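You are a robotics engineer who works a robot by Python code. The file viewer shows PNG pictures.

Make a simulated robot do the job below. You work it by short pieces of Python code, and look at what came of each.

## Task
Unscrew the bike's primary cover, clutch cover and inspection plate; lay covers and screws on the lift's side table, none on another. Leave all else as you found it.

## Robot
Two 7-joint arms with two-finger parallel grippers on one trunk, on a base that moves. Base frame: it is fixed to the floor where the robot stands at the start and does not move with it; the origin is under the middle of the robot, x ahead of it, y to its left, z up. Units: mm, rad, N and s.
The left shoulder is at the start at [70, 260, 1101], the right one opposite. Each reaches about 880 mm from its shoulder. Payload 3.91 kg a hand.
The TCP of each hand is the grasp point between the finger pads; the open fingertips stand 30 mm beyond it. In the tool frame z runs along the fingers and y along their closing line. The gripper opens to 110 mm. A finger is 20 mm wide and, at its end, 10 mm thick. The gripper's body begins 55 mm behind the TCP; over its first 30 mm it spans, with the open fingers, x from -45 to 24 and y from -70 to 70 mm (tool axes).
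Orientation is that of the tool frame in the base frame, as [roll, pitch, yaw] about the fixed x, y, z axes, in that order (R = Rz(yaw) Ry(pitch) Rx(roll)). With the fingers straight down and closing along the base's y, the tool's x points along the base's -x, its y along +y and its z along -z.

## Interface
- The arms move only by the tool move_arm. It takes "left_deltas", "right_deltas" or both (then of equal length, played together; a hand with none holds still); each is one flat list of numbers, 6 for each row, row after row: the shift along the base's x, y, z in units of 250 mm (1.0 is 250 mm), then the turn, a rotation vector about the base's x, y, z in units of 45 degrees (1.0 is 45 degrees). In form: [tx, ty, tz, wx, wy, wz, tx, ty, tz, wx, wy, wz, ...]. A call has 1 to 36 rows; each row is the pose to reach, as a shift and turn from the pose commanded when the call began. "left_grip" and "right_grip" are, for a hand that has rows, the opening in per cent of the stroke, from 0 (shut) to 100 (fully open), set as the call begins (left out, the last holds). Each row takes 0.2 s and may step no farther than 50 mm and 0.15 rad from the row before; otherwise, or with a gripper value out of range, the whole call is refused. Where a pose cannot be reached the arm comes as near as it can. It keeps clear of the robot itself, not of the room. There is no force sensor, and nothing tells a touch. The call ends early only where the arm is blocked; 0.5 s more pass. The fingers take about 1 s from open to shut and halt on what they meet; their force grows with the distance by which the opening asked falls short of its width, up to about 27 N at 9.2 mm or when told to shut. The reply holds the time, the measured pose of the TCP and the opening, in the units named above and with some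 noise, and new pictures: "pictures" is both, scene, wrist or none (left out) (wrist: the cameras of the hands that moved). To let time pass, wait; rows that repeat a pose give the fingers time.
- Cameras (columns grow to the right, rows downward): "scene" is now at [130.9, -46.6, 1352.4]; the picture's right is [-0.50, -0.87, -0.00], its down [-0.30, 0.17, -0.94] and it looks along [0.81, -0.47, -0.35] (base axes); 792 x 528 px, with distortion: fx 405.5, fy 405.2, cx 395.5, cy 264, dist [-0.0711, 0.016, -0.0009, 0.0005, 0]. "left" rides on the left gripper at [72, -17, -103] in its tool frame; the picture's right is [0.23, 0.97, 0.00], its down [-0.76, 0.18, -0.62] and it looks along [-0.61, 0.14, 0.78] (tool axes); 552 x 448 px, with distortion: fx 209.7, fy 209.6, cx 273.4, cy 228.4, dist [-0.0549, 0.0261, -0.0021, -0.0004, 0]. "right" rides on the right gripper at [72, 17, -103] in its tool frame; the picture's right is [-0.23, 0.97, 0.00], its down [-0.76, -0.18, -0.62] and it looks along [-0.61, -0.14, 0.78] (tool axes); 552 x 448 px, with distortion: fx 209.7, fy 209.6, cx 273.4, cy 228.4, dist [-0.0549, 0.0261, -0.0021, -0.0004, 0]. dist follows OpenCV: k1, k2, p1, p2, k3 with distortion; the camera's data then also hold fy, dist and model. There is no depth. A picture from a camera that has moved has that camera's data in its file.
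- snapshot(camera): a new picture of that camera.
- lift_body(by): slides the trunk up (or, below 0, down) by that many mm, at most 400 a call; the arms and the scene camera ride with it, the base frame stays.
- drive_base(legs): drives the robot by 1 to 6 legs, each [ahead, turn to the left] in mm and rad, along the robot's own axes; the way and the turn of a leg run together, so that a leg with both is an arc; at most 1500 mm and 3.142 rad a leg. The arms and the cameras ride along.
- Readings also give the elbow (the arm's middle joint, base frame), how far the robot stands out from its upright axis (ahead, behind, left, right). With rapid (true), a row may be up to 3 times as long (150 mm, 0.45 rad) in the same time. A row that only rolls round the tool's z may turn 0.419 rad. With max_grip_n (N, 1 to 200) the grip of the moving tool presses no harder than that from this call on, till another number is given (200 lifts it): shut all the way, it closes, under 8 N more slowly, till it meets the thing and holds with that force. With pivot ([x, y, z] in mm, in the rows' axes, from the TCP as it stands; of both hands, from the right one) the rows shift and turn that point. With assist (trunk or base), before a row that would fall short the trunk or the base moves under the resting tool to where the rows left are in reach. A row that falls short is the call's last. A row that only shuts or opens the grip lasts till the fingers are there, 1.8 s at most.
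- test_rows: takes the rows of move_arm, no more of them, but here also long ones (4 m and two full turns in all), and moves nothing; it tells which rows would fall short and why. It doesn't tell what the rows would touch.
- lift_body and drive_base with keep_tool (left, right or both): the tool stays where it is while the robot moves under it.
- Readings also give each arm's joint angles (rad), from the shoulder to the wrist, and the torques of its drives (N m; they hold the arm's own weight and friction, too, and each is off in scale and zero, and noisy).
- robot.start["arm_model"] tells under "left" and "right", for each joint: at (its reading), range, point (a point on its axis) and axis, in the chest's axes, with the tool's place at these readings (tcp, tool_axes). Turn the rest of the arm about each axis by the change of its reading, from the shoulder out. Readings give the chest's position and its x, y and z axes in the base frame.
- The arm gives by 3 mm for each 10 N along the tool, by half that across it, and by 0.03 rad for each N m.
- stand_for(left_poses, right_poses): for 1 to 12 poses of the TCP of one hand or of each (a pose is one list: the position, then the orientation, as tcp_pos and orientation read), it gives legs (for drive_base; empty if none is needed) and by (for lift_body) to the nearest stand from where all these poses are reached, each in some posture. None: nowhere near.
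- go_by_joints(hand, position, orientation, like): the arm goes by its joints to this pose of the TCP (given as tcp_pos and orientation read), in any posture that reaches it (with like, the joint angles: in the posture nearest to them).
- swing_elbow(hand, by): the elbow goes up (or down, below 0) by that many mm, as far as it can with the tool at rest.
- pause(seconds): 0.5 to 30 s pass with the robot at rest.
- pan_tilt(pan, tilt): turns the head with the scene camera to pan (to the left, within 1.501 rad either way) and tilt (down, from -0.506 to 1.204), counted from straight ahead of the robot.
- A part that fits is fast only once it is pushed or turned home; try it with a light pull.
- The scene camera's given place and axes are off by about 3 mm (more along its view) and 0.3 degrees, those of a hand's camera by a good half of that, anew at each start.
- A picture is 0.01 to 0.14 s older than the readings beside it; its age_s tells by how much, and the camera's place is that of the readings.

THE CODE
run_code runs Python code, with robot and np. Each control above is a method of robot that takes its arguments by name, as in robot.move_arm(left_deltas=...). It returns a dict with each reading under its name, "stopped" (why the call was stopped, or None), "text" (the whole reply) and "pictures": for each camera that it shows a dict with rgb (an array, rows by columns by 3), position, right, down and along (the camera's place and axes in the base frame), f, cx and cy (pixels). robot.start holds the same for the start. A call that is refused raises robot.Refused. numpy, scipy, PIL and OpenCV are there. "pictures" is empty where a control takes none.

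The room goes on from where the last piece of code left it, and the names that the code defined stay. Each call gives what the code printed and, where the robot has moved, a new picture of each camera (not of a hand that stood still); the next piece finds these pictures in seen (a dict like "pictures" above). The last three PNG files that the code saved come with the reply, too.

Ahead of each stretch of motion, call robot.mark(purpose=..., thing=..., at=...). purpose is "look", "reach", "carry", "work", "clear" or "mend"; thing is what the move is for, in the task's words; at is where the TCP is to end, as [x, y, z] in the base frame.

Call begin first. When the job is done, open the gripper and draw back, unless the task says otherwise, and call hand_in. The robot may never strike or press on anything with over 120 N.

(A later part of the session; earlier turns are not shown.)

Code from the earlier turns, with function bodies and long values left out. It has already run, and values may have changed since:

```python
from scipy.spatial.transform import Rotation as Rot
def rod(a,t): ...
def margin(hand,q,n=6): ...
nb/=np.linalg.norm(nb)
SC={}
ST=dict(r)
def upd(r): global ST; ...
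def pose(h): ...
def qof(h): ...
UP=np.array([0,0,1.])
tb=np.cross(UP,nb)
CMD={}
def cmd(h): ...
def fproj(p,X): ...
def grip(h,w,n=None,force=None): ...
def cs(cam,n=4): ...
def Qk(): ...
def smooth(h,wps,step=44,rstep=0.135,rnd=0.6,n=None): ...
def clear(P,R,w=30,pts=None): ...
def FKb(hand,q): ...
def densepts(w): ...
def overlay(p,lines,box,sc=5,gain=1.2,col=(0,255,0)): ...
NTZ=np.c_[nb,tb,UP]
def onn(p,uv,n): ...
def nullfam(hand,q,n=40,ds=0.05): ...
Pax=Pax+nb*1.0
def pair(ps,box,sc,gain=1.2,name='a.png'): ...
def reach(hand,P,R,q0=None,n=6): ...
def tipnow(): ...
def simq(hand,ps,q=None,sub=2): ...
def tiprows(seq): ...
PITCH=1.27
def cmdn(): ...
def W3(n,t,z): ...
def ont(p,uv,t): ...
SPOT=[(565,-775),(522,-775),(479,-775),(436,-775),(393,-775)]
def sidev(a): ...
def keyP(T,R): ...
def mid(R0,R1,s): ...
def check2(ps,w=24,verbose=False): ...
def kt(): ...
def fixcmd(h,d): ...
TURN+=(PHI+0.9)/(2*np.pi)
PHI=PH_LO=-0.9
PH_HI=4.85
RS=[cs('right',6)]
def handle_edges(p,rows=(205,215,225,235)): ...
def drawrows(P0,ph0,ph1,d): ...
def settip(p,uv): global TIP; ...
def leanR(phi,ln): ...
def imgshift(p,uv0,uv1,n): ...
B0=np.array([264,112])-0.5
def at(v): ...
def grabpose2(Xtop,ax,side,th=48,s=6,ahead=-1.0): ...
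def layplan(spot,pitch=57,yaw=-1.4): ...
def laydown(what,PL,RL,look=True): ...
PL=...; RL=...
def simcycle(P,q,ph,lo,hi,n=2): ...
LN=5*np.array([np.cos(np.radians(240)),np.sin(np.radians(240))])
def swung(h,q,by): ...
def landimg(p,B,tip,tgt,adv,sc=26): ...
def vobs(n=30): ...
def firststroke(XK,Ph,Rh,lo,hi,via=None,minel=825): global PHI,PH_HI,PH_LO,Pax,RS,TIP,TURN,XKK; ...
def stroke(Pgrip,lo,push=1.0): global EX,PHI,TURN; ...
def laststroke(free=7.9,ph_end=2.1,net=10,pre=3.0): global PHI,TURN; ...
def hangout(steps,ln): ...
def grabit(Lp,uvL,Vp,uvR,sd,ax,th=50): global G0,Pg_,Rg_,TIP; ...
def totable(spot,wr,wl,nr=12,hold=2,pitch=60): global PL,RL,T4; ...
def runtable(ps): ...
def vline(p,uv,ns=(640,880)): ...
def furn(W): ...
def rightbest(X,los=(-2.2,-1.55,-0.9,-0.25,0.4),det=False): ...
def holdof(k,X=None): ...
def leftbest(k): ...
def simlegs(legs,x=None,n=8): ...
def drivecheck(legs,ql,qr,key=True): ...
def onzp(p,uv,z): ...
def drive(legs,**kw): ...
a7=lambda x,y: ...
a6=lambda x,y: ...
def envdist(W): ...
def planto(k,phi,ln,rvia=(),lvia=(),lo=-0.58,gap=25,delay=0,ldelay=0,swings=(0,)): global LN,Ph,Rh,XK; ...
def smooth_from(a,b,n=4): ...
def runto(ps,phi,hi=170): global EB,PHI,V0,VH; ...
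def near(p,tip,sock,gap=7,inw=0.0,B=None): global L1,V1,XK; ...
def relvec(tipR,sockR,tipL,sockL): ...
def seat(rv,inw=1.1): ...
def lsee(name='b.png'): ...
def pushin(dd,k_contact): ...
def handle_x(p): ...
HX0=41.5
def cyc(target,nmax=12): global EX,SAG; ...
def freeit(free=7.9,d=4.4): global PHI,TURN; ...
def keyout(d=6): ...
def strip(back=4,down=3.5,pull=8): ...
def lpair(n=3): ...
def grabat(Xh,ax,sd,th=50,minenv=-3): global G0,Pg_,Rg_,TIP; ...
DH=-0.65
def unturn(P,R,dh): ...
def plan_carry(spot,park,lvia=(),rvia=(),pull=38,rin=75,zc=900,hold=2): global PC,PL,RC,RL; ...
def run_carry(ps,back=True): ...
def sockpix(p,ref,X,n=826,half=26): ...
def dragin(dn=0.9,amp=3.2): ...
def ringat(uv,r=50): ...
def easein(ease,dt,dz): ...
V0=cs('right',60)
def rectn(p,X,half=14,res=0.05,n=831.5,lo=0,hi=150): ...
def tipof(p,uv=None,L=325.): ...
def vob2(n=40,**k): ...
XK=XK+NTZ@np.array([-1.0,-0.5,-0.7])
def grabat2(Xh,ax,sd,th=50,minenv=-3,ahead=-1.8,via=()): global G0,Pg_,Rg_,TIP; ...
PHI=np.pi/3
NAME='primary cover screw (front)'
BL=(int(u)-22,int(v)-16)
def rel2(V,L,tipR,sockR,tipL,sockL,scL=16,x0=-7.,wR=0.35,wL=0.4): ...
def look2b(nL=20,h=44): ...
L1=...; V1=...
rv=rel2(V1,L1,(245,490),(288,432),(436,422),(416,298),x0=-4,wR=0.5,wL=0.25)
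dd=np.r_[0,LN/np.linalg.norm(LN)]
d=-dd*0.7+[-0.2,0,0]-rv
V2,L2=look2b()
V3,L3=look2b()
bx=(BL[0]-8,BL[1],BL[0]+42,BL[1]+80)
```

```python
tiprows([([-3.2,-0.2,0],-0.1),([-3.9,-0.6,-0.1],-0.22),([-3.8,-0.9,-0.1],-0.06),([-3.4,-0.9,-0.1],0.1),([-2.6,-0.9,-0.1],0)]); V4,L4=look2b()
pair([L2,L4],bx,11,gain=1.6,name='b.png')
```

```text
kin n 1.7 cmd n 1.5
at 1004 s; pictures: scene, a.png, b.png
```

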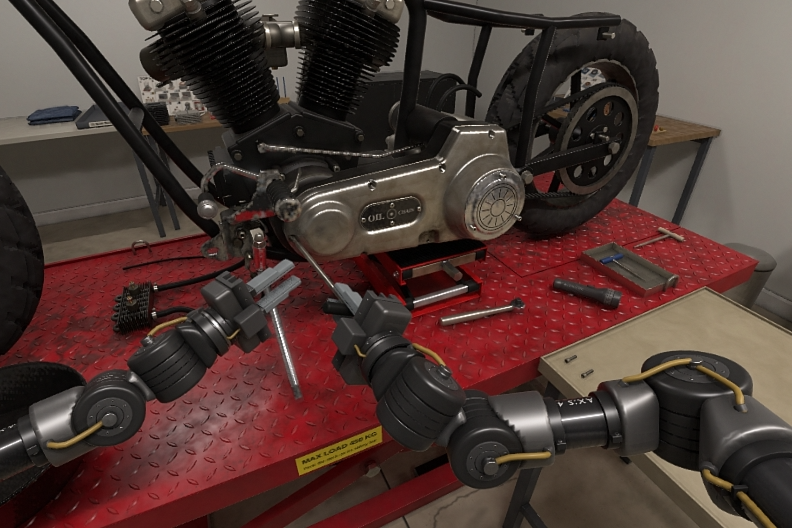

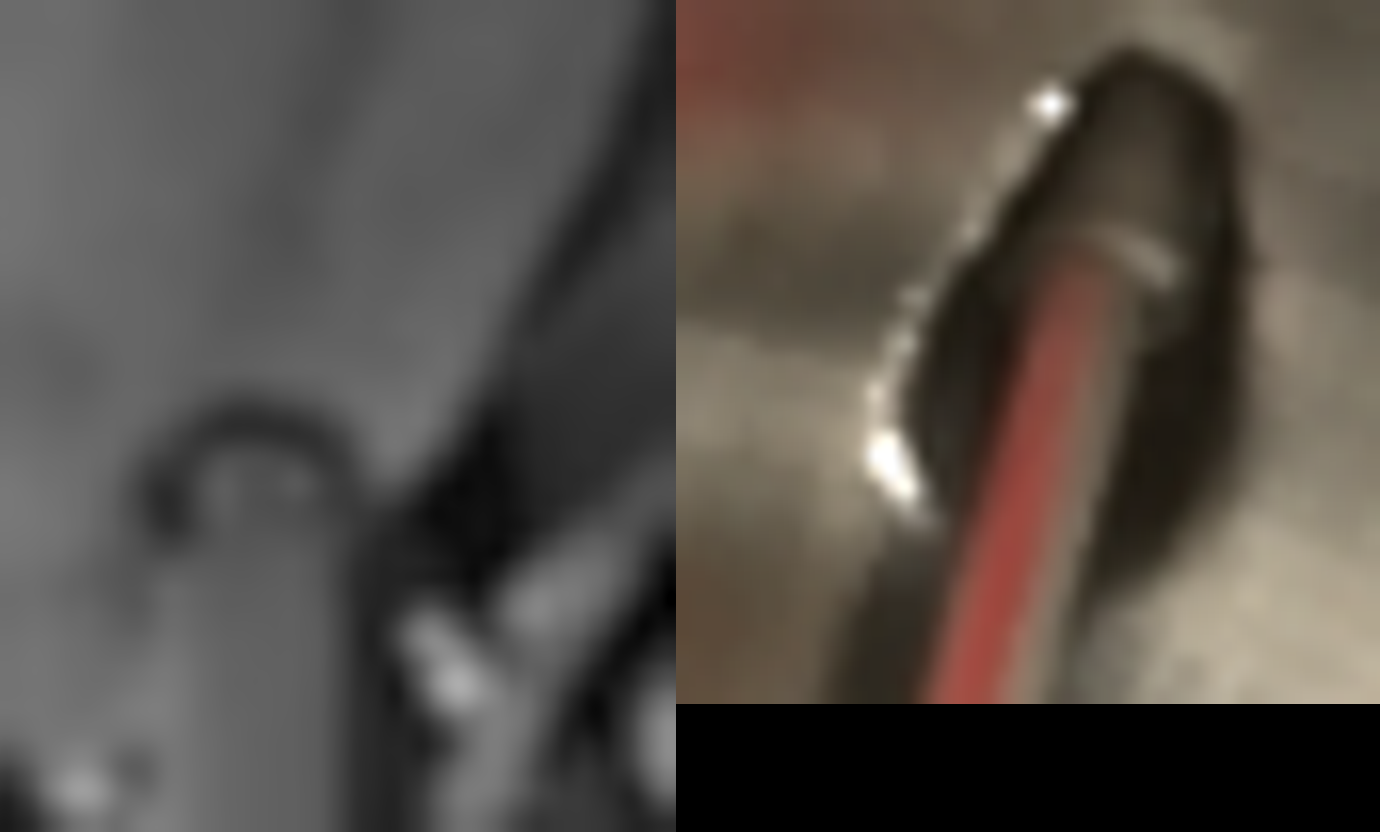

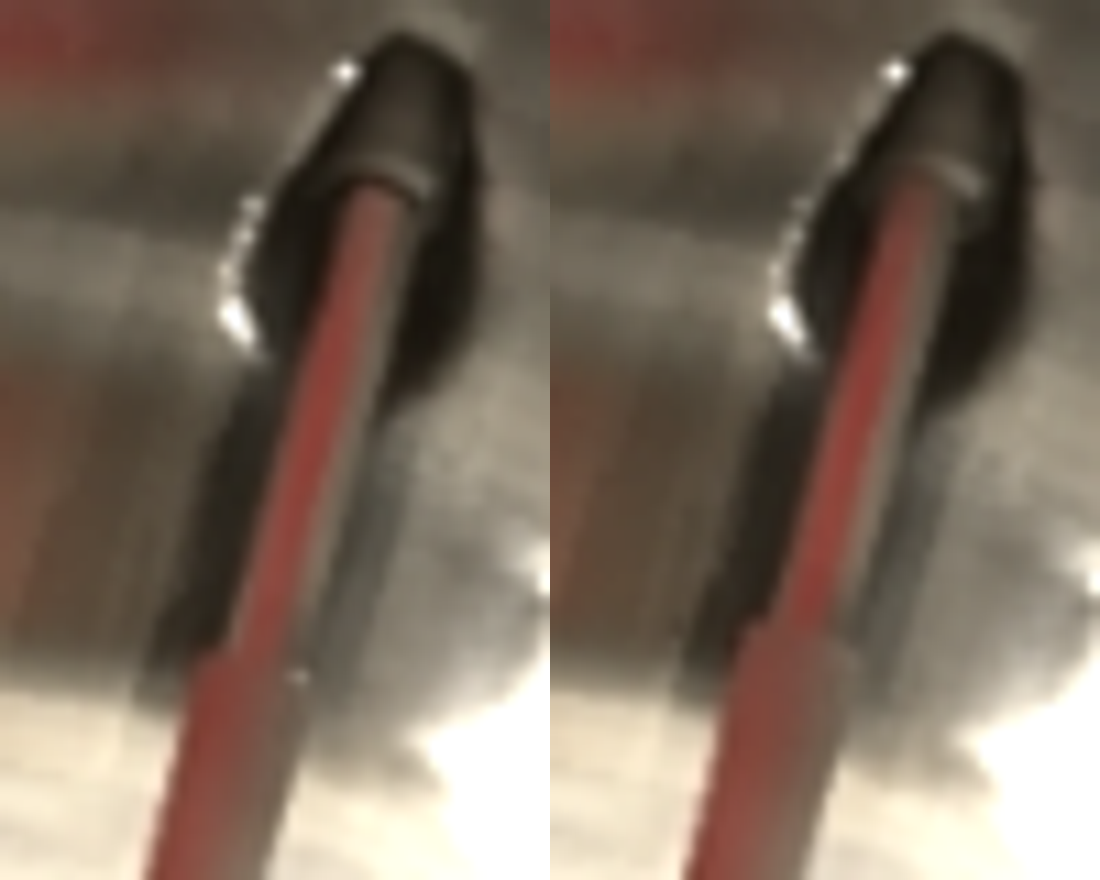

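```python
tiprows([([1.5,0.1,0],0),([3.0,0.3,0.1],0)]); L5=cs('left',8); pair([L2,L5],bx,9,gain=1.6,name='a.png')
uvL=np.array([BL[0]+416/16-0.5,BL[1]+298/16-0.5])
print('left',(onn(L1,uvL[None],831.5)[0]@NTZ).round(1),'right',(onn(V0,(B0+np.array([232,392])/26)[None],831.5)[0]@NTZ).round(1),(onn(V1,(B0+np.array([288,432])/26)[None],831.5)[0]@NTZ).round(1),'XK',(XK@NTZ).round(1))
print('cmd',((tipnow()-XK)@NTZ).round(1),'kin',((kt()-XK)@NTZ).round(1))
for h in('right','left'):
    P,R=cmd(h); Pq,Rq=pose(h); print(((P-Pq)@NTZ).round(2),(Rot.from_matrix(R@Rq.T).as_rotvec()@NTZ).round(4))
```

```text
left [ 831.5 -301.2 1003.6] right [ 831.5 -301.8 1002.7] [ 831.5 -300.9 1003.9] XK [ 831.5 -301.1 1001.3]
cmd [ 4.5  1.8 -0.1] kin [3.8 0.2 0.3]
[ 0.77  1.22 -0.1 ] [-0.006  0.001  0.002]
[0.8  0.06 1.47] [-0.     0.001  0.003]
at 1005 s; pictures: scene, a.png
```

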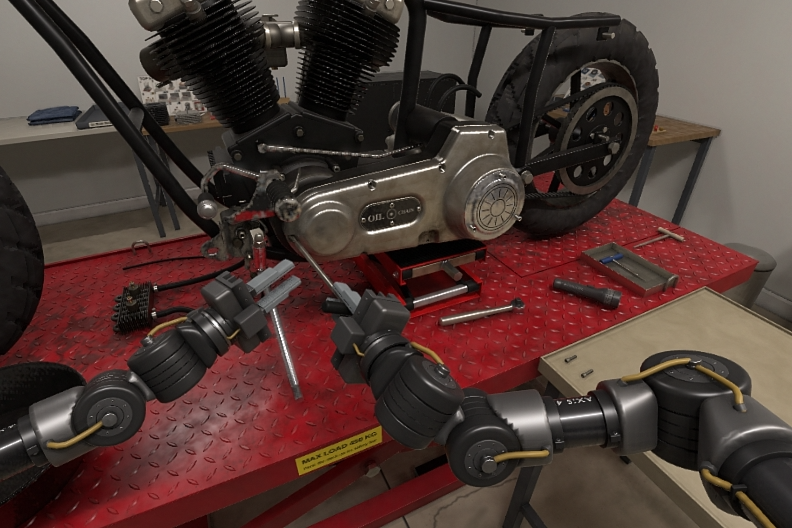

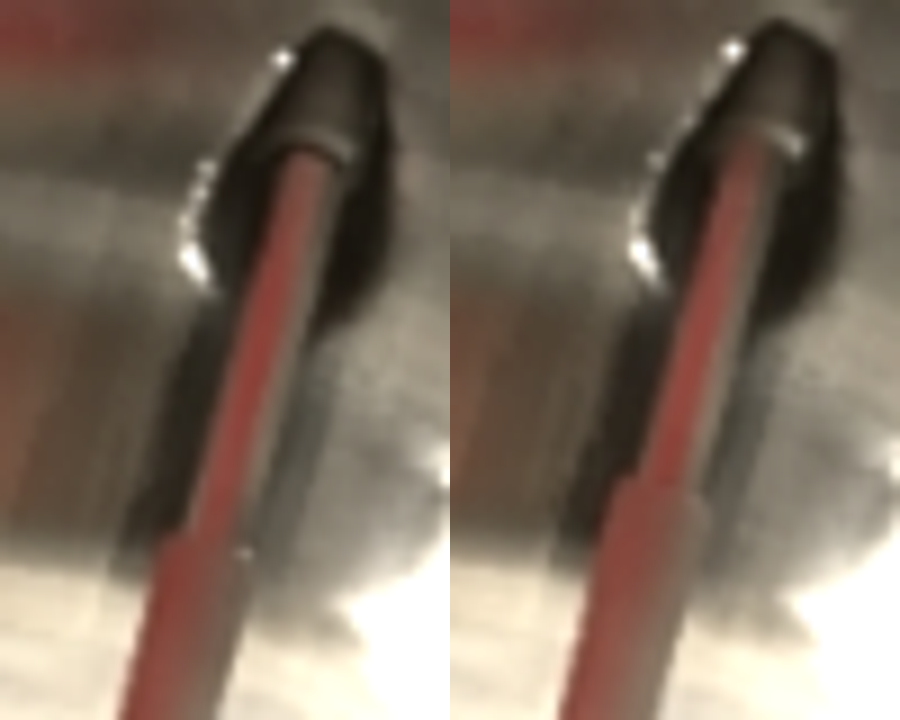

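```python
fixcmd('right',[0,-1.0,0]); fixcmd('left',[-0.6,0,-1.1])
XK=W3(831.0,-301.2,1003.0); Ph,Rh=holdof('front',XK); Ph=Ph+UP*0.4
ok=firststroke(XK,Ph,Rh,-1.3,4.45,minel=800); print(ok,TURN,ST['left_gripper_width'])
SAGD=tb; SAG=2; EX=0; LS=[cs('left',4)]
if ok: print(cyc(2.5))
LS.append(cs('left',4)); lpair(2)
```

```text
rows 11 {'arms': 41.0, 'key-hand': 7.0, 'left-env': 41.0, 'forearm': 100.0, 'tip-env': -21.0, 'mgL': 0.63, 'mgR': 0.23, 'elbowR': 998.0} qL [ 0.94  0.77 -1.13  1.75  0.22 -0.13 -0.39] qR [ 1.97 -0.13 -2.32  1.89 -0.01 -1.37 -1.99]
{'elbow': array([ 235., -444.,  822.]), 'mg': 0.23, 'j7': (np.float64(-2.03), np.float64(1.35))}
every row is in reach
left t 1010.8 pos [ 768.3 -220.2 1002.6] err [0.5 0.4 0.7] rot err [ 0.     0.002 -0.001] w 8.2 q [ 0.94  0.78 -1.12  1.75  0.22 -0.13 -0.38]
True 0.514769968458094 8.2
t 1020.4 turns 1.51 elbow 829 1230 w 15.8 8.2 j7 1.358 -1.957 mg 0.26 lag [ 1.1  1.6 -0.6] hx 42.0 edge 253.0 sag 2.5
grip odd
False
at 1020 s; pictures: scene, right, left, a.png
```

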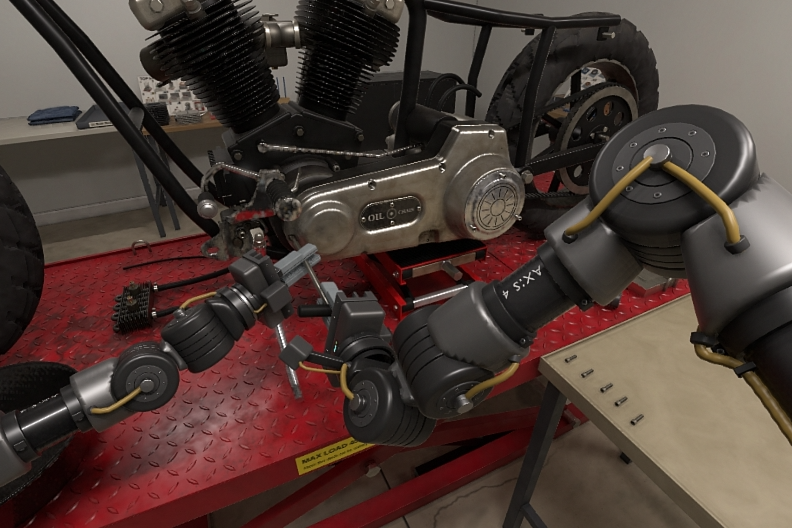

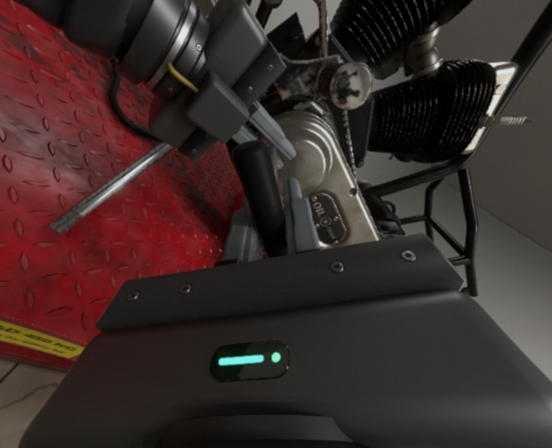

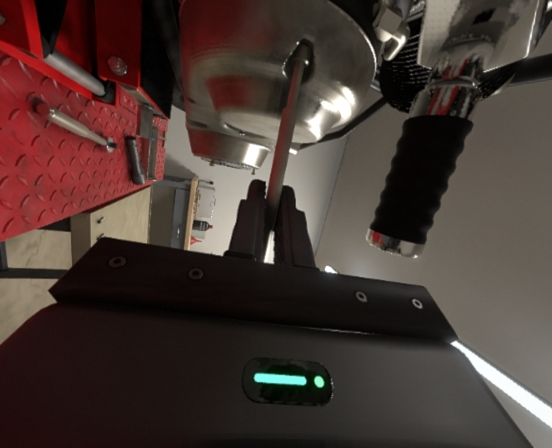

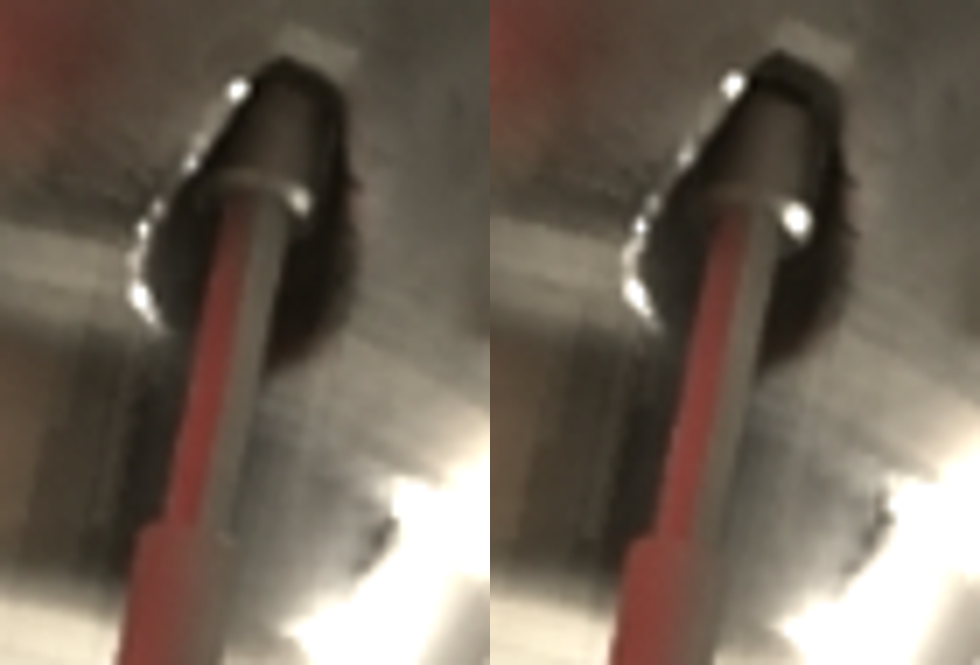

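```python
pair(RS[-2:],(215,125,325,265),5,gain=2.2); print([handle_edges(p) for p in RS[-2:]])
```

```text
[array([[248.514, 270.017],
       [250.218, 275.896],
       [255.054, 285.214],
       [258.634, 285.257]], dtype=float32), array([[248.413, 269.769],
       [250.101, 274.734],
       [253.009, 285.244],
       [258.555, 285.28 ]], dtype=float32)]
at 1020 s; pictures: a.png
```

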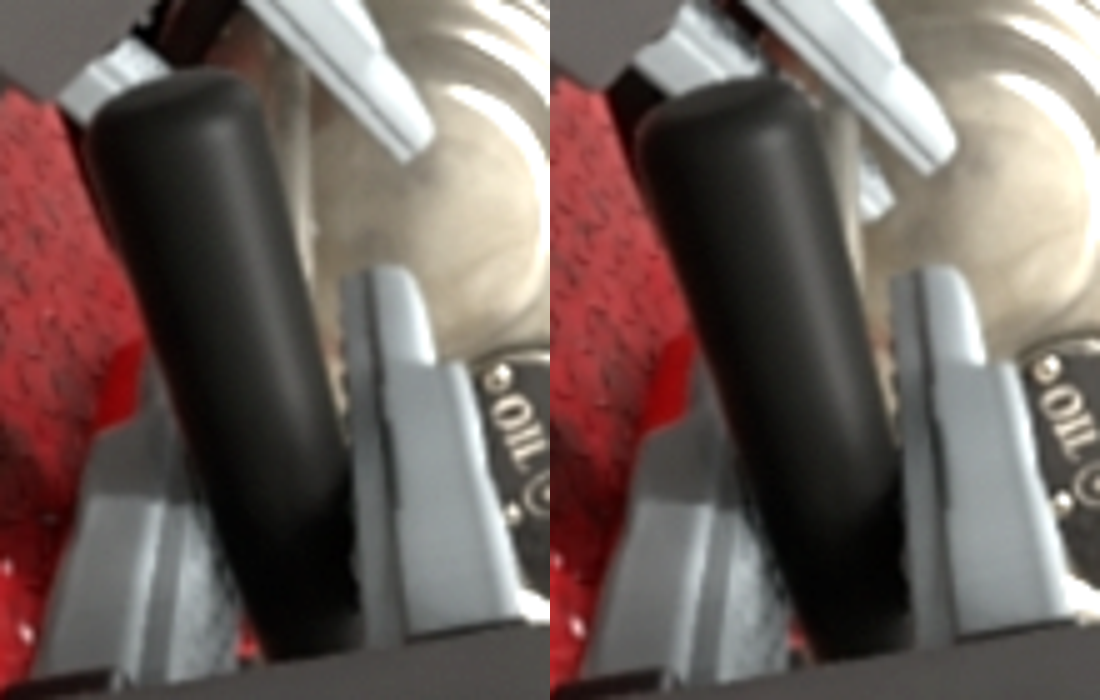

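```python
def cyc(target,nmax=12):
    global EX,SAG
    for i in range(nmax):
        if TURN>target-0.12: break
        lo=min(max(PH_LO,PHI+2*np.pi*(1-(target-TURN))),PH_HI-0.3); EX=0
        if not stroke(Pax-nb*(1.0+TURN*PITCH),lo): return False
        RS.append(cs('right',6)); e=float(np.median(handle_edges(RS[-1])[:,0]-handle_edges(RS[0])[:,0])); hx=handle_x(RS[-1]); SAG=float(np.clip(SAG+0.45*np.clip(hx-HX0+0.5,-5,5),-9,9)); print('hx',hx,'edge',round(e,1),'sag',round(SAG,1))
        if abs(ST['right_gripper_width']-16)>1.5 or (abs(e)>1.5 and abs(lo-PH_LO)<0.3): print('grip odd'); return False
    return True
print(cyc(7.51)); LS.append(cs('left',4)); lpair(2)
```

```text
t 1029.6 turns 2.51 elbow 833 1231 w 16.1 8.2 j7 1.37 -1.988 mg 0.24 lag [2.1 0.6 0.8] hx 40.0 edge -0.0 sag 2.0
t 1038.9 turns 3.51 elbow 839 1232 w 16.3 8.2 j7 1.393 -1.895 mg 0.26 lag [1.3 0.1 0.1] hx 40.5 edge 0.6 sag 1.8
t 1048.1 turns 4.51 elbow 844 1233 w 16.3 8.2 j7 1.415 -1.868 mg 0.26 lag [ 0.9 -0.5 -0.8] hx 41.0 edge 0.0 sag 1.8
t 1057.3 turns 5.51 elbow 845 1236 w 15.7 8.1 j7 1.426 -1.848 mg 0.25 lag [ 1.7  1.  -1.1] hx 43.5 edge -0.2 sag 2.9
t 1066.8 turns 6.51 elbow 850 1236 w 16.2 8.0 j7 1.443 -1.829 mg 0.25 lag [ 1.5 -0.7  0.3] hx 41.0 edge 0.1 sag 2.9
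t 1075.9 turns 7.51 elbow 861 1236 w 15.8 8.0 j7 1.457 -1.817 mg 0.26 lag [2.5 0.3 0.1] hx 39.0 edge -0.0 sag 2.0
True
at 1076 s; pictures: scene, right, a.png
```

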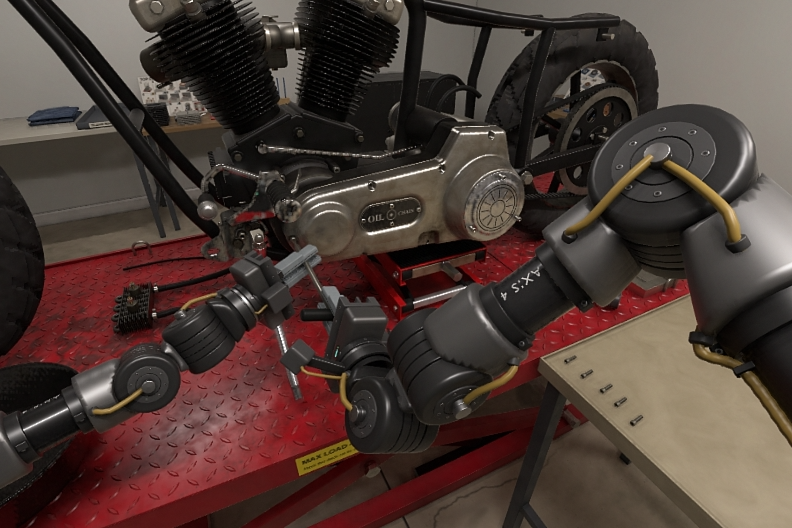

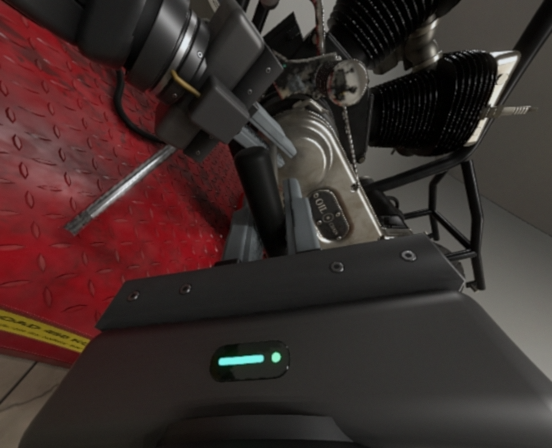

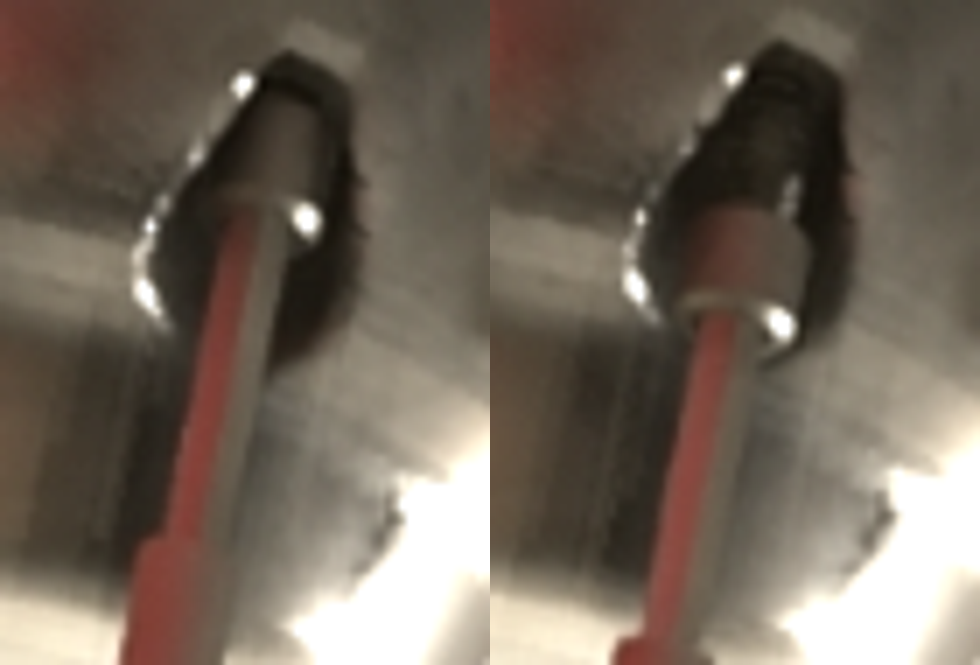

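```python
print(laststroke(free=7.9,ph_end=1.15,net=10.3)); LS.append(cs('left',6))
u,v=fproj(LS[0],XKK)[0]; BL=(int(u)-35,int(v)-20); pair(LS[-2:],(BL[0],BL[1],BL[0]+70,BL[1]+105),8,gain=1.5); print(BL)
```

```text
t 1083.2 turns 7.9 elbow 866 1010 w 16.2 7.9 j7 1.487 0.082 mg 0.35 lag [-0.4 -0.4 -0.3] drawn cmd 8.8 4.5 tip [-14.9  -0.8  -1.2]
True
(263, 39)
at 1087 s; pictures: scene, right, a.png
```

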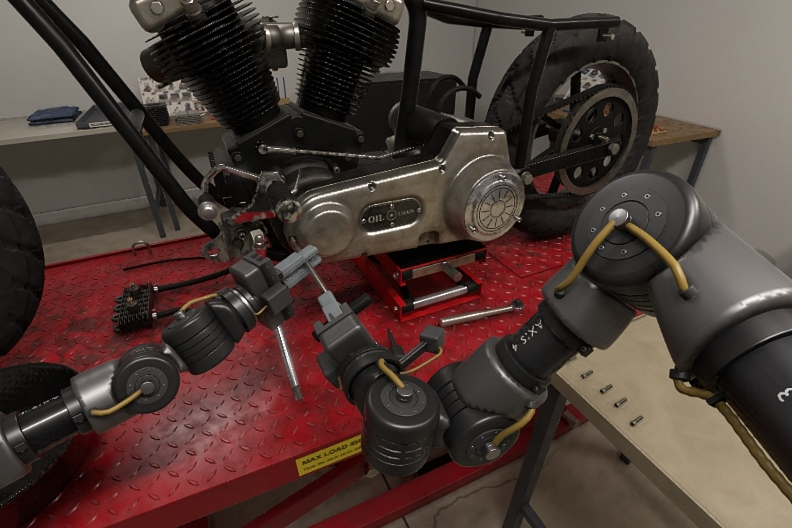

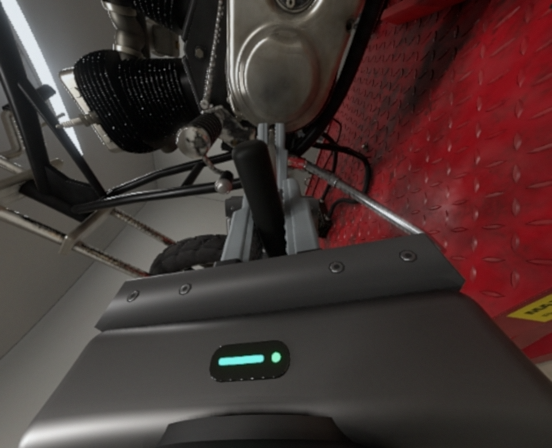

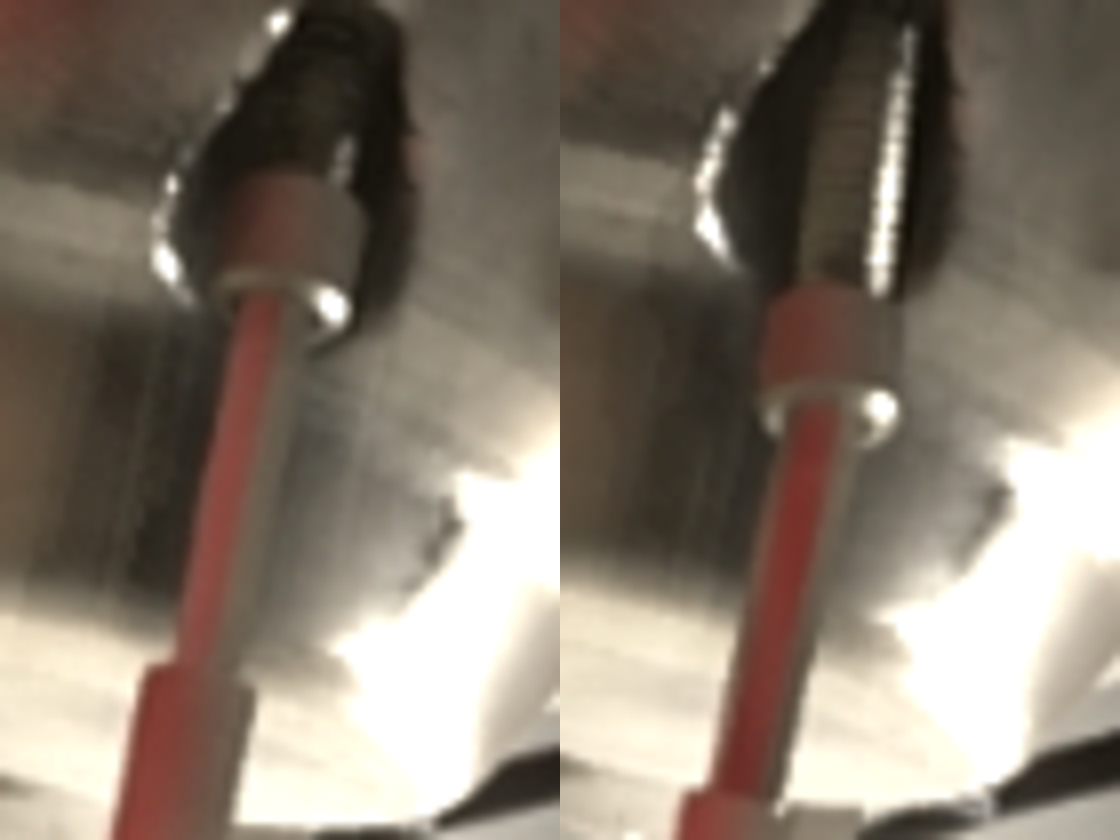

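```python
Xh=np.array(ont(LS[-1],np.array([[296,90.75]]),XKK@tb)).reshape(-1,3)[0]; print((Xh@NTZ).round(1),(XKK@NTZ).round(1),((kt()-nb*4.3)@NTZ).round(1))
for th in(45,50,55):
  for sa in(0,-12,-25):
    Pg_,Rg_=grabpose2(Xh,nb,sidev(sa),th=th,s=6.5,ahead=-1.8); q_=reach('left',Pg_,Rg_,qof('left')); W=Pg_+densepts(22)@Rg_.T; far=(W-Xh)@tb>30
    print(th,sa,clear(Pg_,Rg_,pts=densepts(22)),'body',clear(Pg_,Rg_,pts=densepts(22)[far]),None if q_ is None else round(margin('left',q_,7),2))
```

```text
[ 813.9 -301.2 1006.5] [ 831.  -301.2 1003. ] [ 811.8 -302.  1001.8]
45 0 (-4.8, 'face') body (15.2, 'peg') 0.75
45 -12 (-4.8, 'face') body (26.5, 'peg') 0.79
45 -25 (-4.8, 'face') body (16.6, 'face') 0.87
50 0 (-5.0, 'face') body (18.4, 'peg') 0.77
50 -12 (-5.0, 'face') body (22.4, 'kick') 0.82
50 -25 (-5.0, 'face') body (14.7, 'face') 0.9
55 0 (-5.1, 'face') body (20.2, 'peg') 0.81
55 -12 (-5.1, 'face') body (12.2, 'face') 0.86
55 -25 (-5.1, 'face') body (8.6, 'kick') 0.94
at 1087 s; pictures: none, as the robot has not moved
```

```python
grabat2(W3(813.0,-301.5,1004.3),nb,sidev(-8),th=50,minenv=-6,ahead=-2.3)
```

```text
rows 8 {'arms': 59.0, 'key-hand': 6.0, 'left-env': -4.0, 'forearm': 98.0, 'tip-env': -2.0, 'mgL': 0.75, 'mgR': 0.1, 'elbowR': 1183.0} qL [ 0.97  0.73 -1.11  1.71  0.24 -0.42 -0.44] qR [ 1.83 -0.13 -2.47  1.92  1.09 -1.41 -0.57]
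corner n 822.5
at 1090 s; pictures: scene, left, a.png
```

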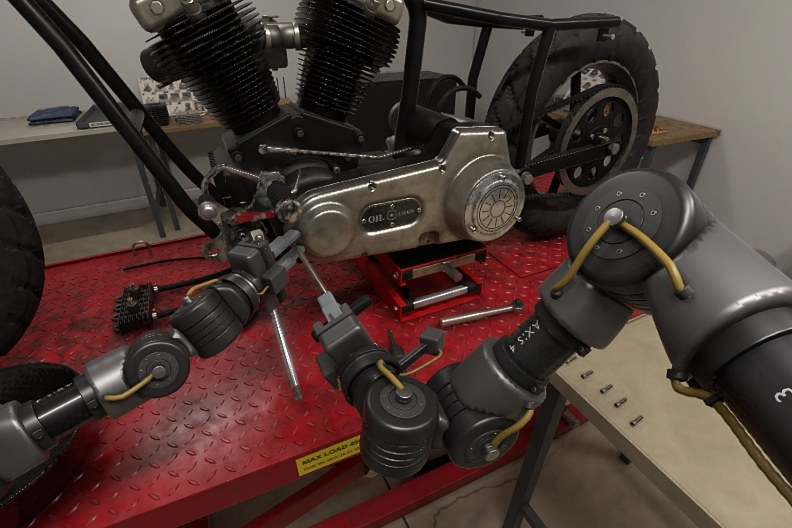

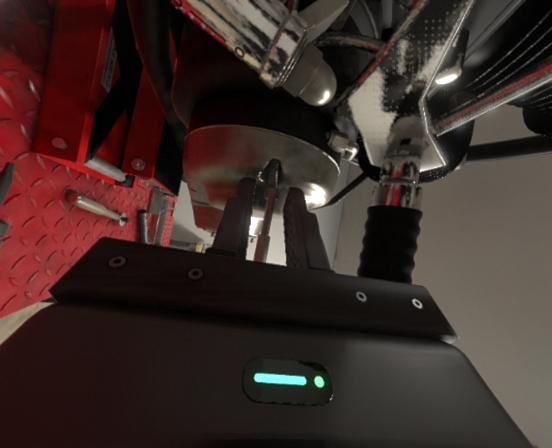

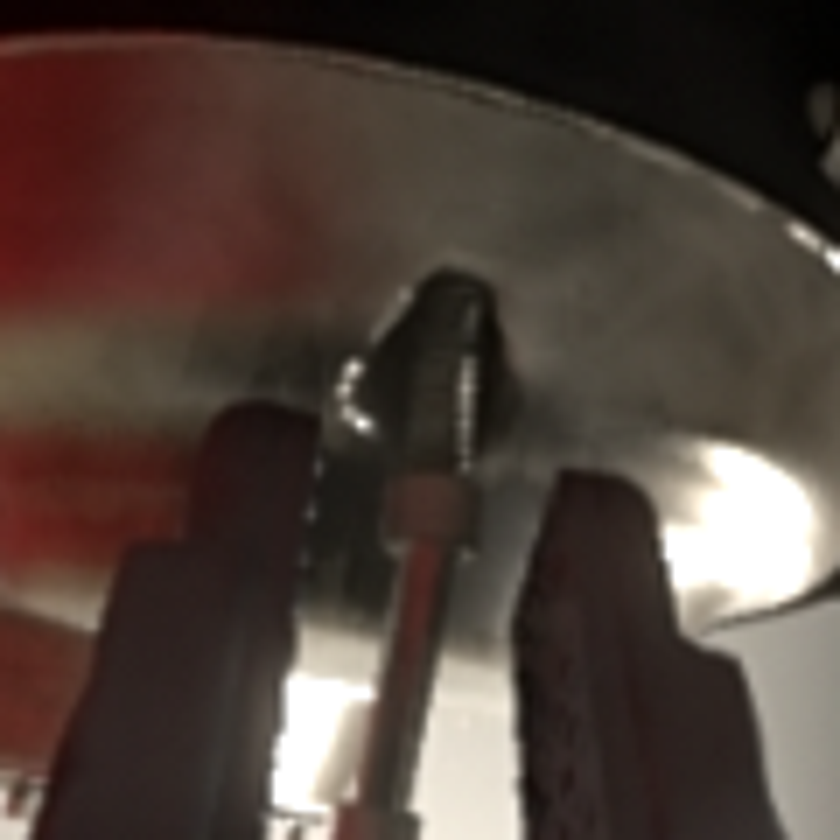

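```python
grip('left',0,force=200); G1=cs('left',5); overlay(G1,[],(210,120,330,240),6,gain=1.3).save('a.png'); print(ST['left_gripper_width'])
PARK=keyP(W3(700,-590,1090),leanR(np.pi/3,(-5,0)))
ps=plan_carry(SPOT[5],park=PARK,lvia=[(W3(660,-260,960),0.35)],pull=45)
check2(ps,w=10,verbose=True)
```

```text
left t 1090.9 pos [ 820.5 -205.1 1001.6] err [ 1.1  0.  -0.2] rot err [-0.001  0.005  0.003] w 8.8 q [ 0.96  0.73 -1.09  1.71  0.23 -0.43 -0.44]
8.8
rows 22 {'arms': 62.0, 'key-hand': -1.0, 'left-env': -4.0, 'forearm': 98.0, 'tip-env': 5.0, 'mgL': 0.2, 'mgR': -1.55, 'elbowR': 1193.0} qL [ 1.65  0.13 -1.6   1.5  -1.27 -0.36 -0.6 ] qR [ 1.9  -0.66 -4.12  2.17 -0.49 -2.01  2.64]
late env (48.1, 'bulge') late key 31
end n,t [  53. -133.] hd -1.047 arm clearance 83.0 base centre to furniture 547.0
rows 22 {'arms': 62.0, 'key-hand': -1.0, 'left-env': -4.0, 'forearm': 98.0, 'tip-env': 5.0, 'mgL': 0.2, 'mgR': -1.55, 'elbowR': 1193.0} qL [ 1.65  0.13 -1.6   1.5  -1.27 -0.36 -0.6 ] qR [ 1.9  -0.66 -4.12  2.17 -0.49 -2.01  2.64]
[[  88.    -0.7   -3.5   98.     5.4    0.8    0.  1201.2]
 [  97.    -0.5   -3.5   98.    13.     0.8   -0.2 1230.4]
 [ 108.     7.8    1.    99.9   27.8    0.8   -0.3 1257. ]
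 [ 118.    16.3   12.2  104.8   50.3    0.7   -0.4 1268.9]
 [ 135.    32.8   20.1  111.8   69.7    0.7   -0.6 1272.6]
 [ 144.    43.7   48.1  128.8   75.9    0.6   -0.7 1266.4]
 [ 161.    78.2   63.6  141.    79.5    0.5   -0.9 1241.2]
 [ 189.   118.8   70.   150.6   84.5    0.5   -1.1 1215.8]
 [ 211.   161.5   76.1  159.8  100.9    0.5   -1.2 1205.6]
 [ 225.   204.6   83.1  169.   105.2    0.4   -1.3 1201.4]
 [ 222.   246.3   89.4  177.4  109.     0.4   -1.4 1198.5]
 [ 214.   280.3   91.8  181.1   99.     0.4   -1.5 1196. ]
 [ 210.   304.5   90.7  172.7   85.2    0.4   -1.6 1193.4]
 [ 202.   293.2   87.5  157.1   85.2    0.4   -1.6 1193.4]
 [ 191.   283.4   74.   142.8   85.2    0.5   -1.6 1193.4]
 [ 173.   263.2   71.1  130.6   85.2    0.5   -1.6 1193.4]
 [ 155.   244.1   70.1  121.7   85.2    0.5   -1.6 1193.4]
 [ 138.   227.2   66.6  116.9   85.2    0.4   -1.6 1193.4]
 [ 119.   212.9   73.1  116.5   85.2    0.4   -1.6 1193.4]
 [  98.   201.3   90.7  115.    85.2    0.3   -1.6 1193.4]
 [  78.   177.6  115.   117.3   85.2    0.2   -1.6 1193.4]
 [  62.   156.   124.   120.9   85.2    0.2   -1.6 1193.4]]
at 1091 s; pictures: scene, left, a.png
```

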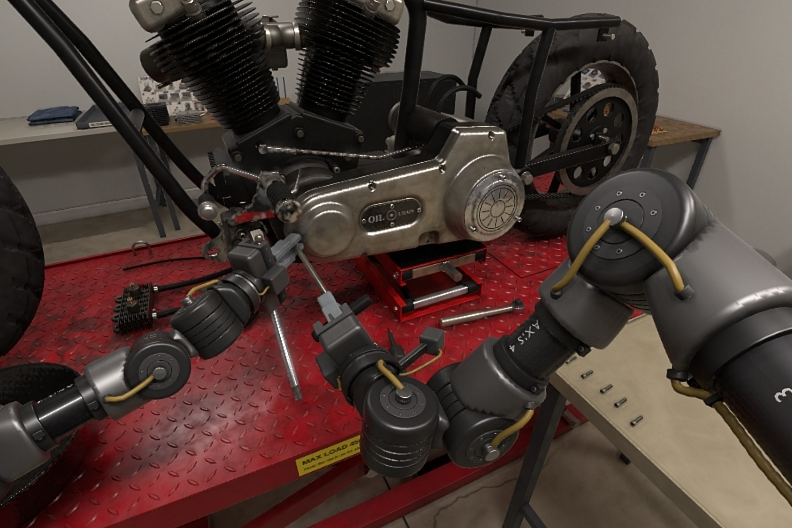

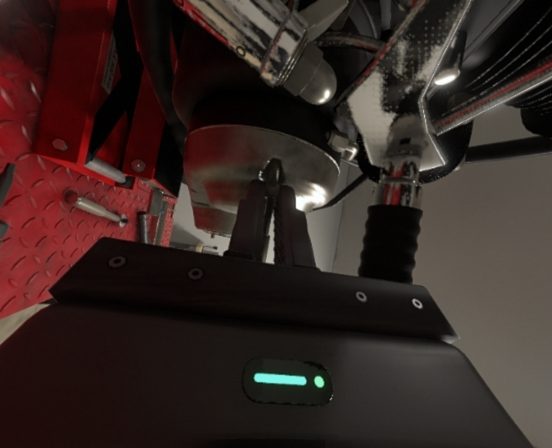

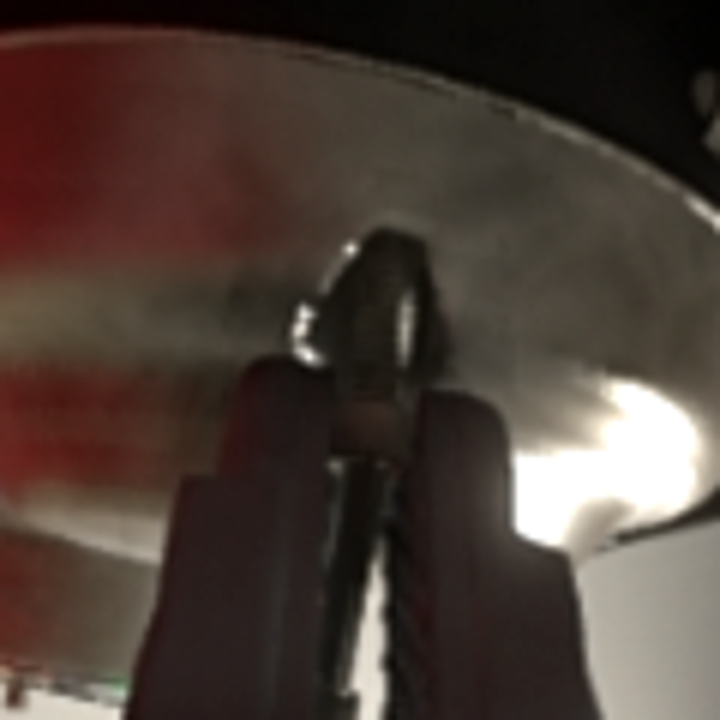

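```python
def rpath(park,rvia=(),roll=0):
    Pr,Rr=cmd('right'); ka=Rr@Qk()[:,2]
    rr=[(Pr-ka*d,rod(ka,roll*s)@Rr) for d,s in((5,0),(16,0.33),(30,0.66),(45,1))]; CMD['right']=rr[-1]; rr+=smooth('right',list(rvia)+[park],rnd=0.6); CMD['right']=(Pr,Rr); return rr
print(qof('right').round(2),PHI)
for by in(0,-80,-150,-220):
  q0=swung('right',qof('right'),by) if by else qof('right')
  for ph in(np.pi/3,2*np.pi/3):
    rr=rpath(keyP(W3(720,-560,1090),leanR(ph,(-5,0))),roll=0.38 if ph>1.5 else 0); Q=simq('right',rr,q0)
    print(by,round(ph,2),len(rr),'mg',round(min(margin('right',q,7) for q in Q),2),Q[-1].round(2),(FKb('right',Q[-1])[2][3]@NTZ).round())
```

```text
[ 1.84 -0.14 -2.48  1.92  1.11 -1.42 -0.56] 1.15
0 1.05 12 mg -1.77 [ 1.77 -0.82 -4.33  2.18 -0.26 -1.91  2.6 ] [ 356. -296. 1155.]
0 2.09 12 mg -1.84 [ 1.73 -0.82 -4.41  2.17 -0.19 -1.92  3.63] [ 357. -296. 1144.]
-80 1.05 12 mg -0.67 [ 2.29  0.3  -3.23  2.15  1.34 -0.68 -0.37] [ 192. -629. 1325.]
-80 2.09 12 mg -0.66 [ 2.29  0.31 -3.23  2.14  1.33 -0.67  0.67] [ 190. -632. 1324.]
-150 1.05 12 mg -0.42 [ 2.23  0.67 -2.78  2.17  0.82 -0.63 -0.44] [ 111. -711. 1273.]
-150 2.09 12 mg -0.35 [ 2.16  0.77 -2.61  2.17  0.68 -0.6   0.58] [  91. -730. 1245.]
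-220 1.05 12 mg -0.17 [ 1.98  0.91 -2.26  2.18  0.42 -0.6  -0.51] [  66. -753. 1191.]
-220 2.09 12 mg -0.1 [ 1.85  0.96 -2.06  2.17  0.3  -0.58  0.51] [  56. -761. 1161.]
at 1091 s; pictures: none, as the robot has not moved
```

```python
print(ST['right_elbow'])
for by in(-240,-270,-300,-340):
  q0=swung('right',qof('right'),by)
  for ph in(np.pi/3,2*np.pi/3):
    rr=rpath(keyP(W3(720,-570,1090),leanR(ph,(-5,0))),roll=0.38 if ph>1.5 else 0); Q=simq('right',rr,q0)
    print(by,q0.round(2),(FKb('right',q0)[2][3]@NTZ).round(),round(ph,2),len(rr),'mg',round(min(margin('right',q,7) for q in Q),2),Q[-1].round(2),(FKb('right',Q[-1])[2][3]@NTZ).round())
for k in('topmid','topcorner'):
    X=W3(831.5,SC[k]@tb,SC[k][2]); b=rightbest(X,det=True); print(k,b[:5],b[5].round(2))
```

```text
[392.6, -463.1, 1186.6]
-240 [ 1.22  0.06 -1.78  1.91  1.21 -1.12 -1.58] [ 306. -550.  972.] 1.05 12 mg -0.17 [ 1.98  0.93 -2.26  2.16  0.41 -0.57 -0.5 ] [  59. -755. 1189.]
-240 [ 1.22  0.06 -1.78  1.91  1.21 -1.12 -1.58] [ 306. -550.  972.] 2.09 12 mg -0.1 [ 1.85  0.98 -2.05  2.15  0.29 -0.54  0.52] [  50. -762. 1159.]
-270 [ 1.22  0.06 -1.78  1.91  1.21 -1.12 -1.58] [ 306. -550.  972.] 1.05 12 mg -0.17 [ 1.98  0.93 -2.26  2.16  0.41 -0.57 -0.5 ] [  59. -755. 1189.]
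-270 [ 1.22  0.06 -1.78  1.91  1.21 -1.12 -1.58] [ 306. -550.  972.] 2.09 12 mg -0.1 [ 1.85  0.98 -2.05  2.15  0.29 -0.54  0.52] [  50. -762. 1159.]
-300 [ 1.22  0.06 -1.78  1.91  1.21 -1.12 -1.58] [ 306. -550.  972.] 1.05 12 mg -0.17 [ 1.98  0.93 -2.26  2.16  0.41 -0.57 -0.5 ] [  59. -755. 1189.]
-300 [ 1.22  0.06 -1.78  1.91  1.21 -1.12 -1.58] [ 306. -550.  972.] 2.09 12 mg -0.1 [ 1.85  0.98 -2.05  2.15  0.29 -0.54  0.52] [  50. -762. 1159.]
-340 [ 1.22  0.06 -1.78  1.91  1.21 -1.12 -1.58] [ 306. -550.  972.] 1.05 12 mg -0.17 [ 1.98  0.93 -2.26  2.16  0.41 -0.57 -0.5 ] [  59. -755. 1189.]
-340 [ 1.22  0.06 -1.78  1.91  1.21 -1.12 -1.58] [ 306. -550.  972.] 2.09 12 mg -0.1 [ 1.85  0.98 -2.05  2.15  0.29 -0.54  0.52] [  50. -762. 1159.]
topmid (0.35, -0.9, 0.35, 144, 1019) [ 1.29  0.48 -1.33  1.96  0.08 -0.95  0.12]
topcorner (0.36, -0.9, 0.36, 130, 954) [ 1.01  0.56 -0.71  1.78 -0.38 -0.59  0.03]
at 1091 s; pictures: none, as the robot has not moved
```

```python
def swung(h,q,by):
    z0=FKb(h,q)[2][3][2]; F=np.array(nullfam(h,q,n=70,ds=0.04)); z=np.array([FKb(h,f)[2][3][2] for f in F]); return F[np.argmin(np.abs(z-z0-by)+0.001*np.abs(F-q).sum(1))]
for by in(-220,-280):
  q0=swung('right',qof('right'),by)
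  for ph,via in((np.pi/3,[]),(np.pi/3,[W3(765,-450,1040)]),(2*np.pi/3,[W3(765,-450,1040)])):
    Rp=leanR(ph,(-5,0)); rr=rpath(keyP(W3(735,-580,1110),Rp),rvia=[keyP(v,mid(cmd('right')[1],Rp,0.7)) for v in via],roll=0.38 if ph>1.5 else 0); Q=np.array(simq('right',rr,q0)); i=np.argmin([margin('right',q,7) for q in Q])
    print(by,(FKb('right',q0)[2][3]@NTZ).round(),round(ph,2),len(rr),'mg',round(margin('right',Q[i],7),2),i,Q[i].round(2),Q[-1].round(2),(FKb('right',Q[-1])[2][3]@NTZ).round())
```

```text
-220 [ 303. -550.  965.] 1.05 12 mg -0.15 3 [ 1.1   0.01 -1.76  2.07  1.62 -1.07 -2.1 ] [ 1.96  0.94 -2.13  2.09  0.27 -0.52 -0.43] [  58. -756. 1187.]
-220 [ 303. -550.  965.] 1.05 12 mg -0.15 3 [ 1.1   0.01 -1.76  2.07  1.62 -1.07 -2.1 ] [ 1.92  0.95 -2.07  2.09  0.23 -0.52 -0.44] [  57. -758. 1179.]
-220 [ 303. -550.  965.] 2.09 12 mg -0.07 3 [ 1.06  0.02 -1.7   2.08  1.54 -1.06 -1.72] [ 1.76  0.99 -1.83  2.09  0.11 -0.5   0.57] [  51. -763. 1145.]
-280 [ 277. -529.  904.] 1.05 12 mg 0.09 3 [ 0.91  0.02 -1.53  2.09  1.38 -1.02 -2.16] [ 1.64  1.   -1.66  2.1   0.02 -0.52 -0.5 ] [  51. -765. 1124.]
-280 [ 277. -529.  904.] 1.05 12 mg 0.09 3 [ 0.91  0.02 -1.53  2.09  1.38 -1.02 -2.16] [ 1.6   1.   -1.6   2.1  -0.01 -0.52 -0.5 ] [  51. -765. 1116.]
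-280 [ 277. -529.  904.] 2.09 12 mg 0.17 3 [ 0.86  0.01 -1.46  2.09  1.3  -1.   -1.78] [ 1.44  0.99 -1.38  2.09 -0.11 -0.5   0.51] [  51. -764. 1086.]
at 1091 s; pictures: none, as the robot has not moved
```

```python
robot.mark(purpose='clear',thing='key out of the '+NAME,at=[float(v) for v in cmd('right')[0]-nb*45])
r=upd(robot.swing_elbow(hand='right',by=-295)); print(r['stopped'],ST['right_elbow'],qof('right').round(2),((pose('right')[0]-cmd('right')[0])@NTZ).round(1))
def plan_carry2(spot,park,lvia=(),rvia=(),pull=45,rin=75,zc=900,hold=2,outs=(5,16,30)):
    global PL,RL,PC,RC
    PL,RL=layplan(spot,pitch=60); b=np.array([*ST['robot x, y, heading'][:2],0]); e=(PL-b)*[1,1,0]; e/=np.linalg.norm(e)
    Pa=PL-e*rin; Pa[2]=zc; PC,RC=unturn(Pa,RL,DH)
    Pr,Rr=cmd('right'); Pl,Rl=cmd('left'); ka=Rr@Qk()[:,2]
    pl=[(Pl,Rl)]*hold+([(Pl-nb*pull*s,Rl) for s in(0.1,0.35,0.7)] if pull else []); CMD['left']=pl[-1]
    pl+=smooth('left',[(Pl-nb*(pull+25)+tb*8,Rl)]+[(p,mid(Rl,RC,s)) for p,s in lvia]+[(PC,RC)],rnd=1.0); CMD['left']=(Pl,Rl)
    rr=[(Pr-ka*d,Rr) for d in outs]; CMD['right']=rr[-1]; rr+=smooth('right',list(rvia)+[park],rnd=0.6); CMD['right']=(Pr,Rr)
    N=max(len(pl),len(rr)); rr+=[rr[-1]]*(N-len(rr)); pl+=[pl[-1]]*(N-len(pl)); ps={'left':pl,'right':rr}
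    check2(ps,w=10,verbose=True); Ql,Qr=simq('left',pl),simq('right',rr); drivecheck([[0,DH]],Ql[-1],Qr[-1]); return ps
Rp=leanR(np.pi/3,(-5,0)); PARK=keyP(W3(715,-595,1110),Rp)
ps=plan_carry2(SPOT[5],park=PARK,lvia=[(W3(660,-260,960),0.35)],rvia=[keyP(W3(765,-360,1015),mid(cmd('right')[1],Rp,0.4))],hold=3)
```

```text
None [319.4, -493.0, 892.1] [ 0.95  0.04 -1.45  1.93  1.02 -1.02 -1.8 ] [ 0.1 -0.1  0.3]
rows 23 {'arms': 88.0, 'key-hand': -1.0, 'left-env': -4.0, 'forearm': 98.0, 'tip-env': 5.0, 'mgL': 0.21, 'mgR': 0.24, 'elbowR': 875.0} qL [ 1.67  0.13 -1.62  1.5  -1.26 -0.34 -0.59] qR [ 1.57  1.07 -1.54  2.12 -0.04 -0.47 -0.5 ]
[[  88.    -0.7   -3.5   98.     5.4    0.8    0.4  887.3]
 [  96.    -0.6   -3.5   98.    12.3    0.8    0.3  882.6]
 [ 106.     5.3   -3.5   98.    21.1    0.8    0.2  875.1]
 [ 133.    28.     1.    99.9   26.6    0.8    0.3  887.4]
 [ 153.    50.9   12.3  104.8   36.4    0.7    0.3  911.4]
 [ 172.    81.    20.2  111.8   44.2    0.7    0.3  951.3]
 [ 193.   121.7   48.2  128.8   56.8    0.6    0.3  999.4]
 [ 226.   164.    63.6  141.    73.2    0.5    0.3 1040.2]
 [ 261.   205.6   70.   150.6   80.6    0.5    0.3 1068.4]
 [ 296.   246.6   76.1  159.8   87.8    0.5    0.3 1086.9]
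 [ 327.   286.7   83.1  169.    92.     0.4    0.3 1099.2]
 [ 356.   325.8   89.4  177.4   81.6    0.4    0.4 1107.7]
 [ 346.   326.7   91.8  181.1   81.6    0.4    0.4 1107.7]
 [ 330.   318.9   90.7  172.7   81.6    0.4    0.4 1107.7]
 [ 312.   308.5   87.5  157.2   81.6    0.4    0.4 1107.7]
 [ 294.   295.1   74.1  142.8   81.6    0.5    0.4 1107.7]
 [ 277.   275.    71.2  130.7   81.6    0.5    0.4 1107.7]
 [ 260.   256.8   70.2  121.8   81.6    0.5    0.4 1107.7]
 [ 245.   241.    66.7  116.9   81.6    0.4    0.4 1107.7]
 [ 231.   227.9   73.2  116.6   81.6    0.4    0.4 1107.7]
 [ 217.   213.4   90.8  115.    81.6    0.3    0.4 1107.7]
 [ 202.   190.8  115.1  117.4   81.6    0.3    0.4 1107.7]
 [ 178.   170.   124.   121.2   81.6    0.2    0.4 1107.7]]
end n,t [  53. -133.] hd -1.047 arm clearance 80.0 base centre to furniture 547.0
at 1093 s; pictures: scene
```

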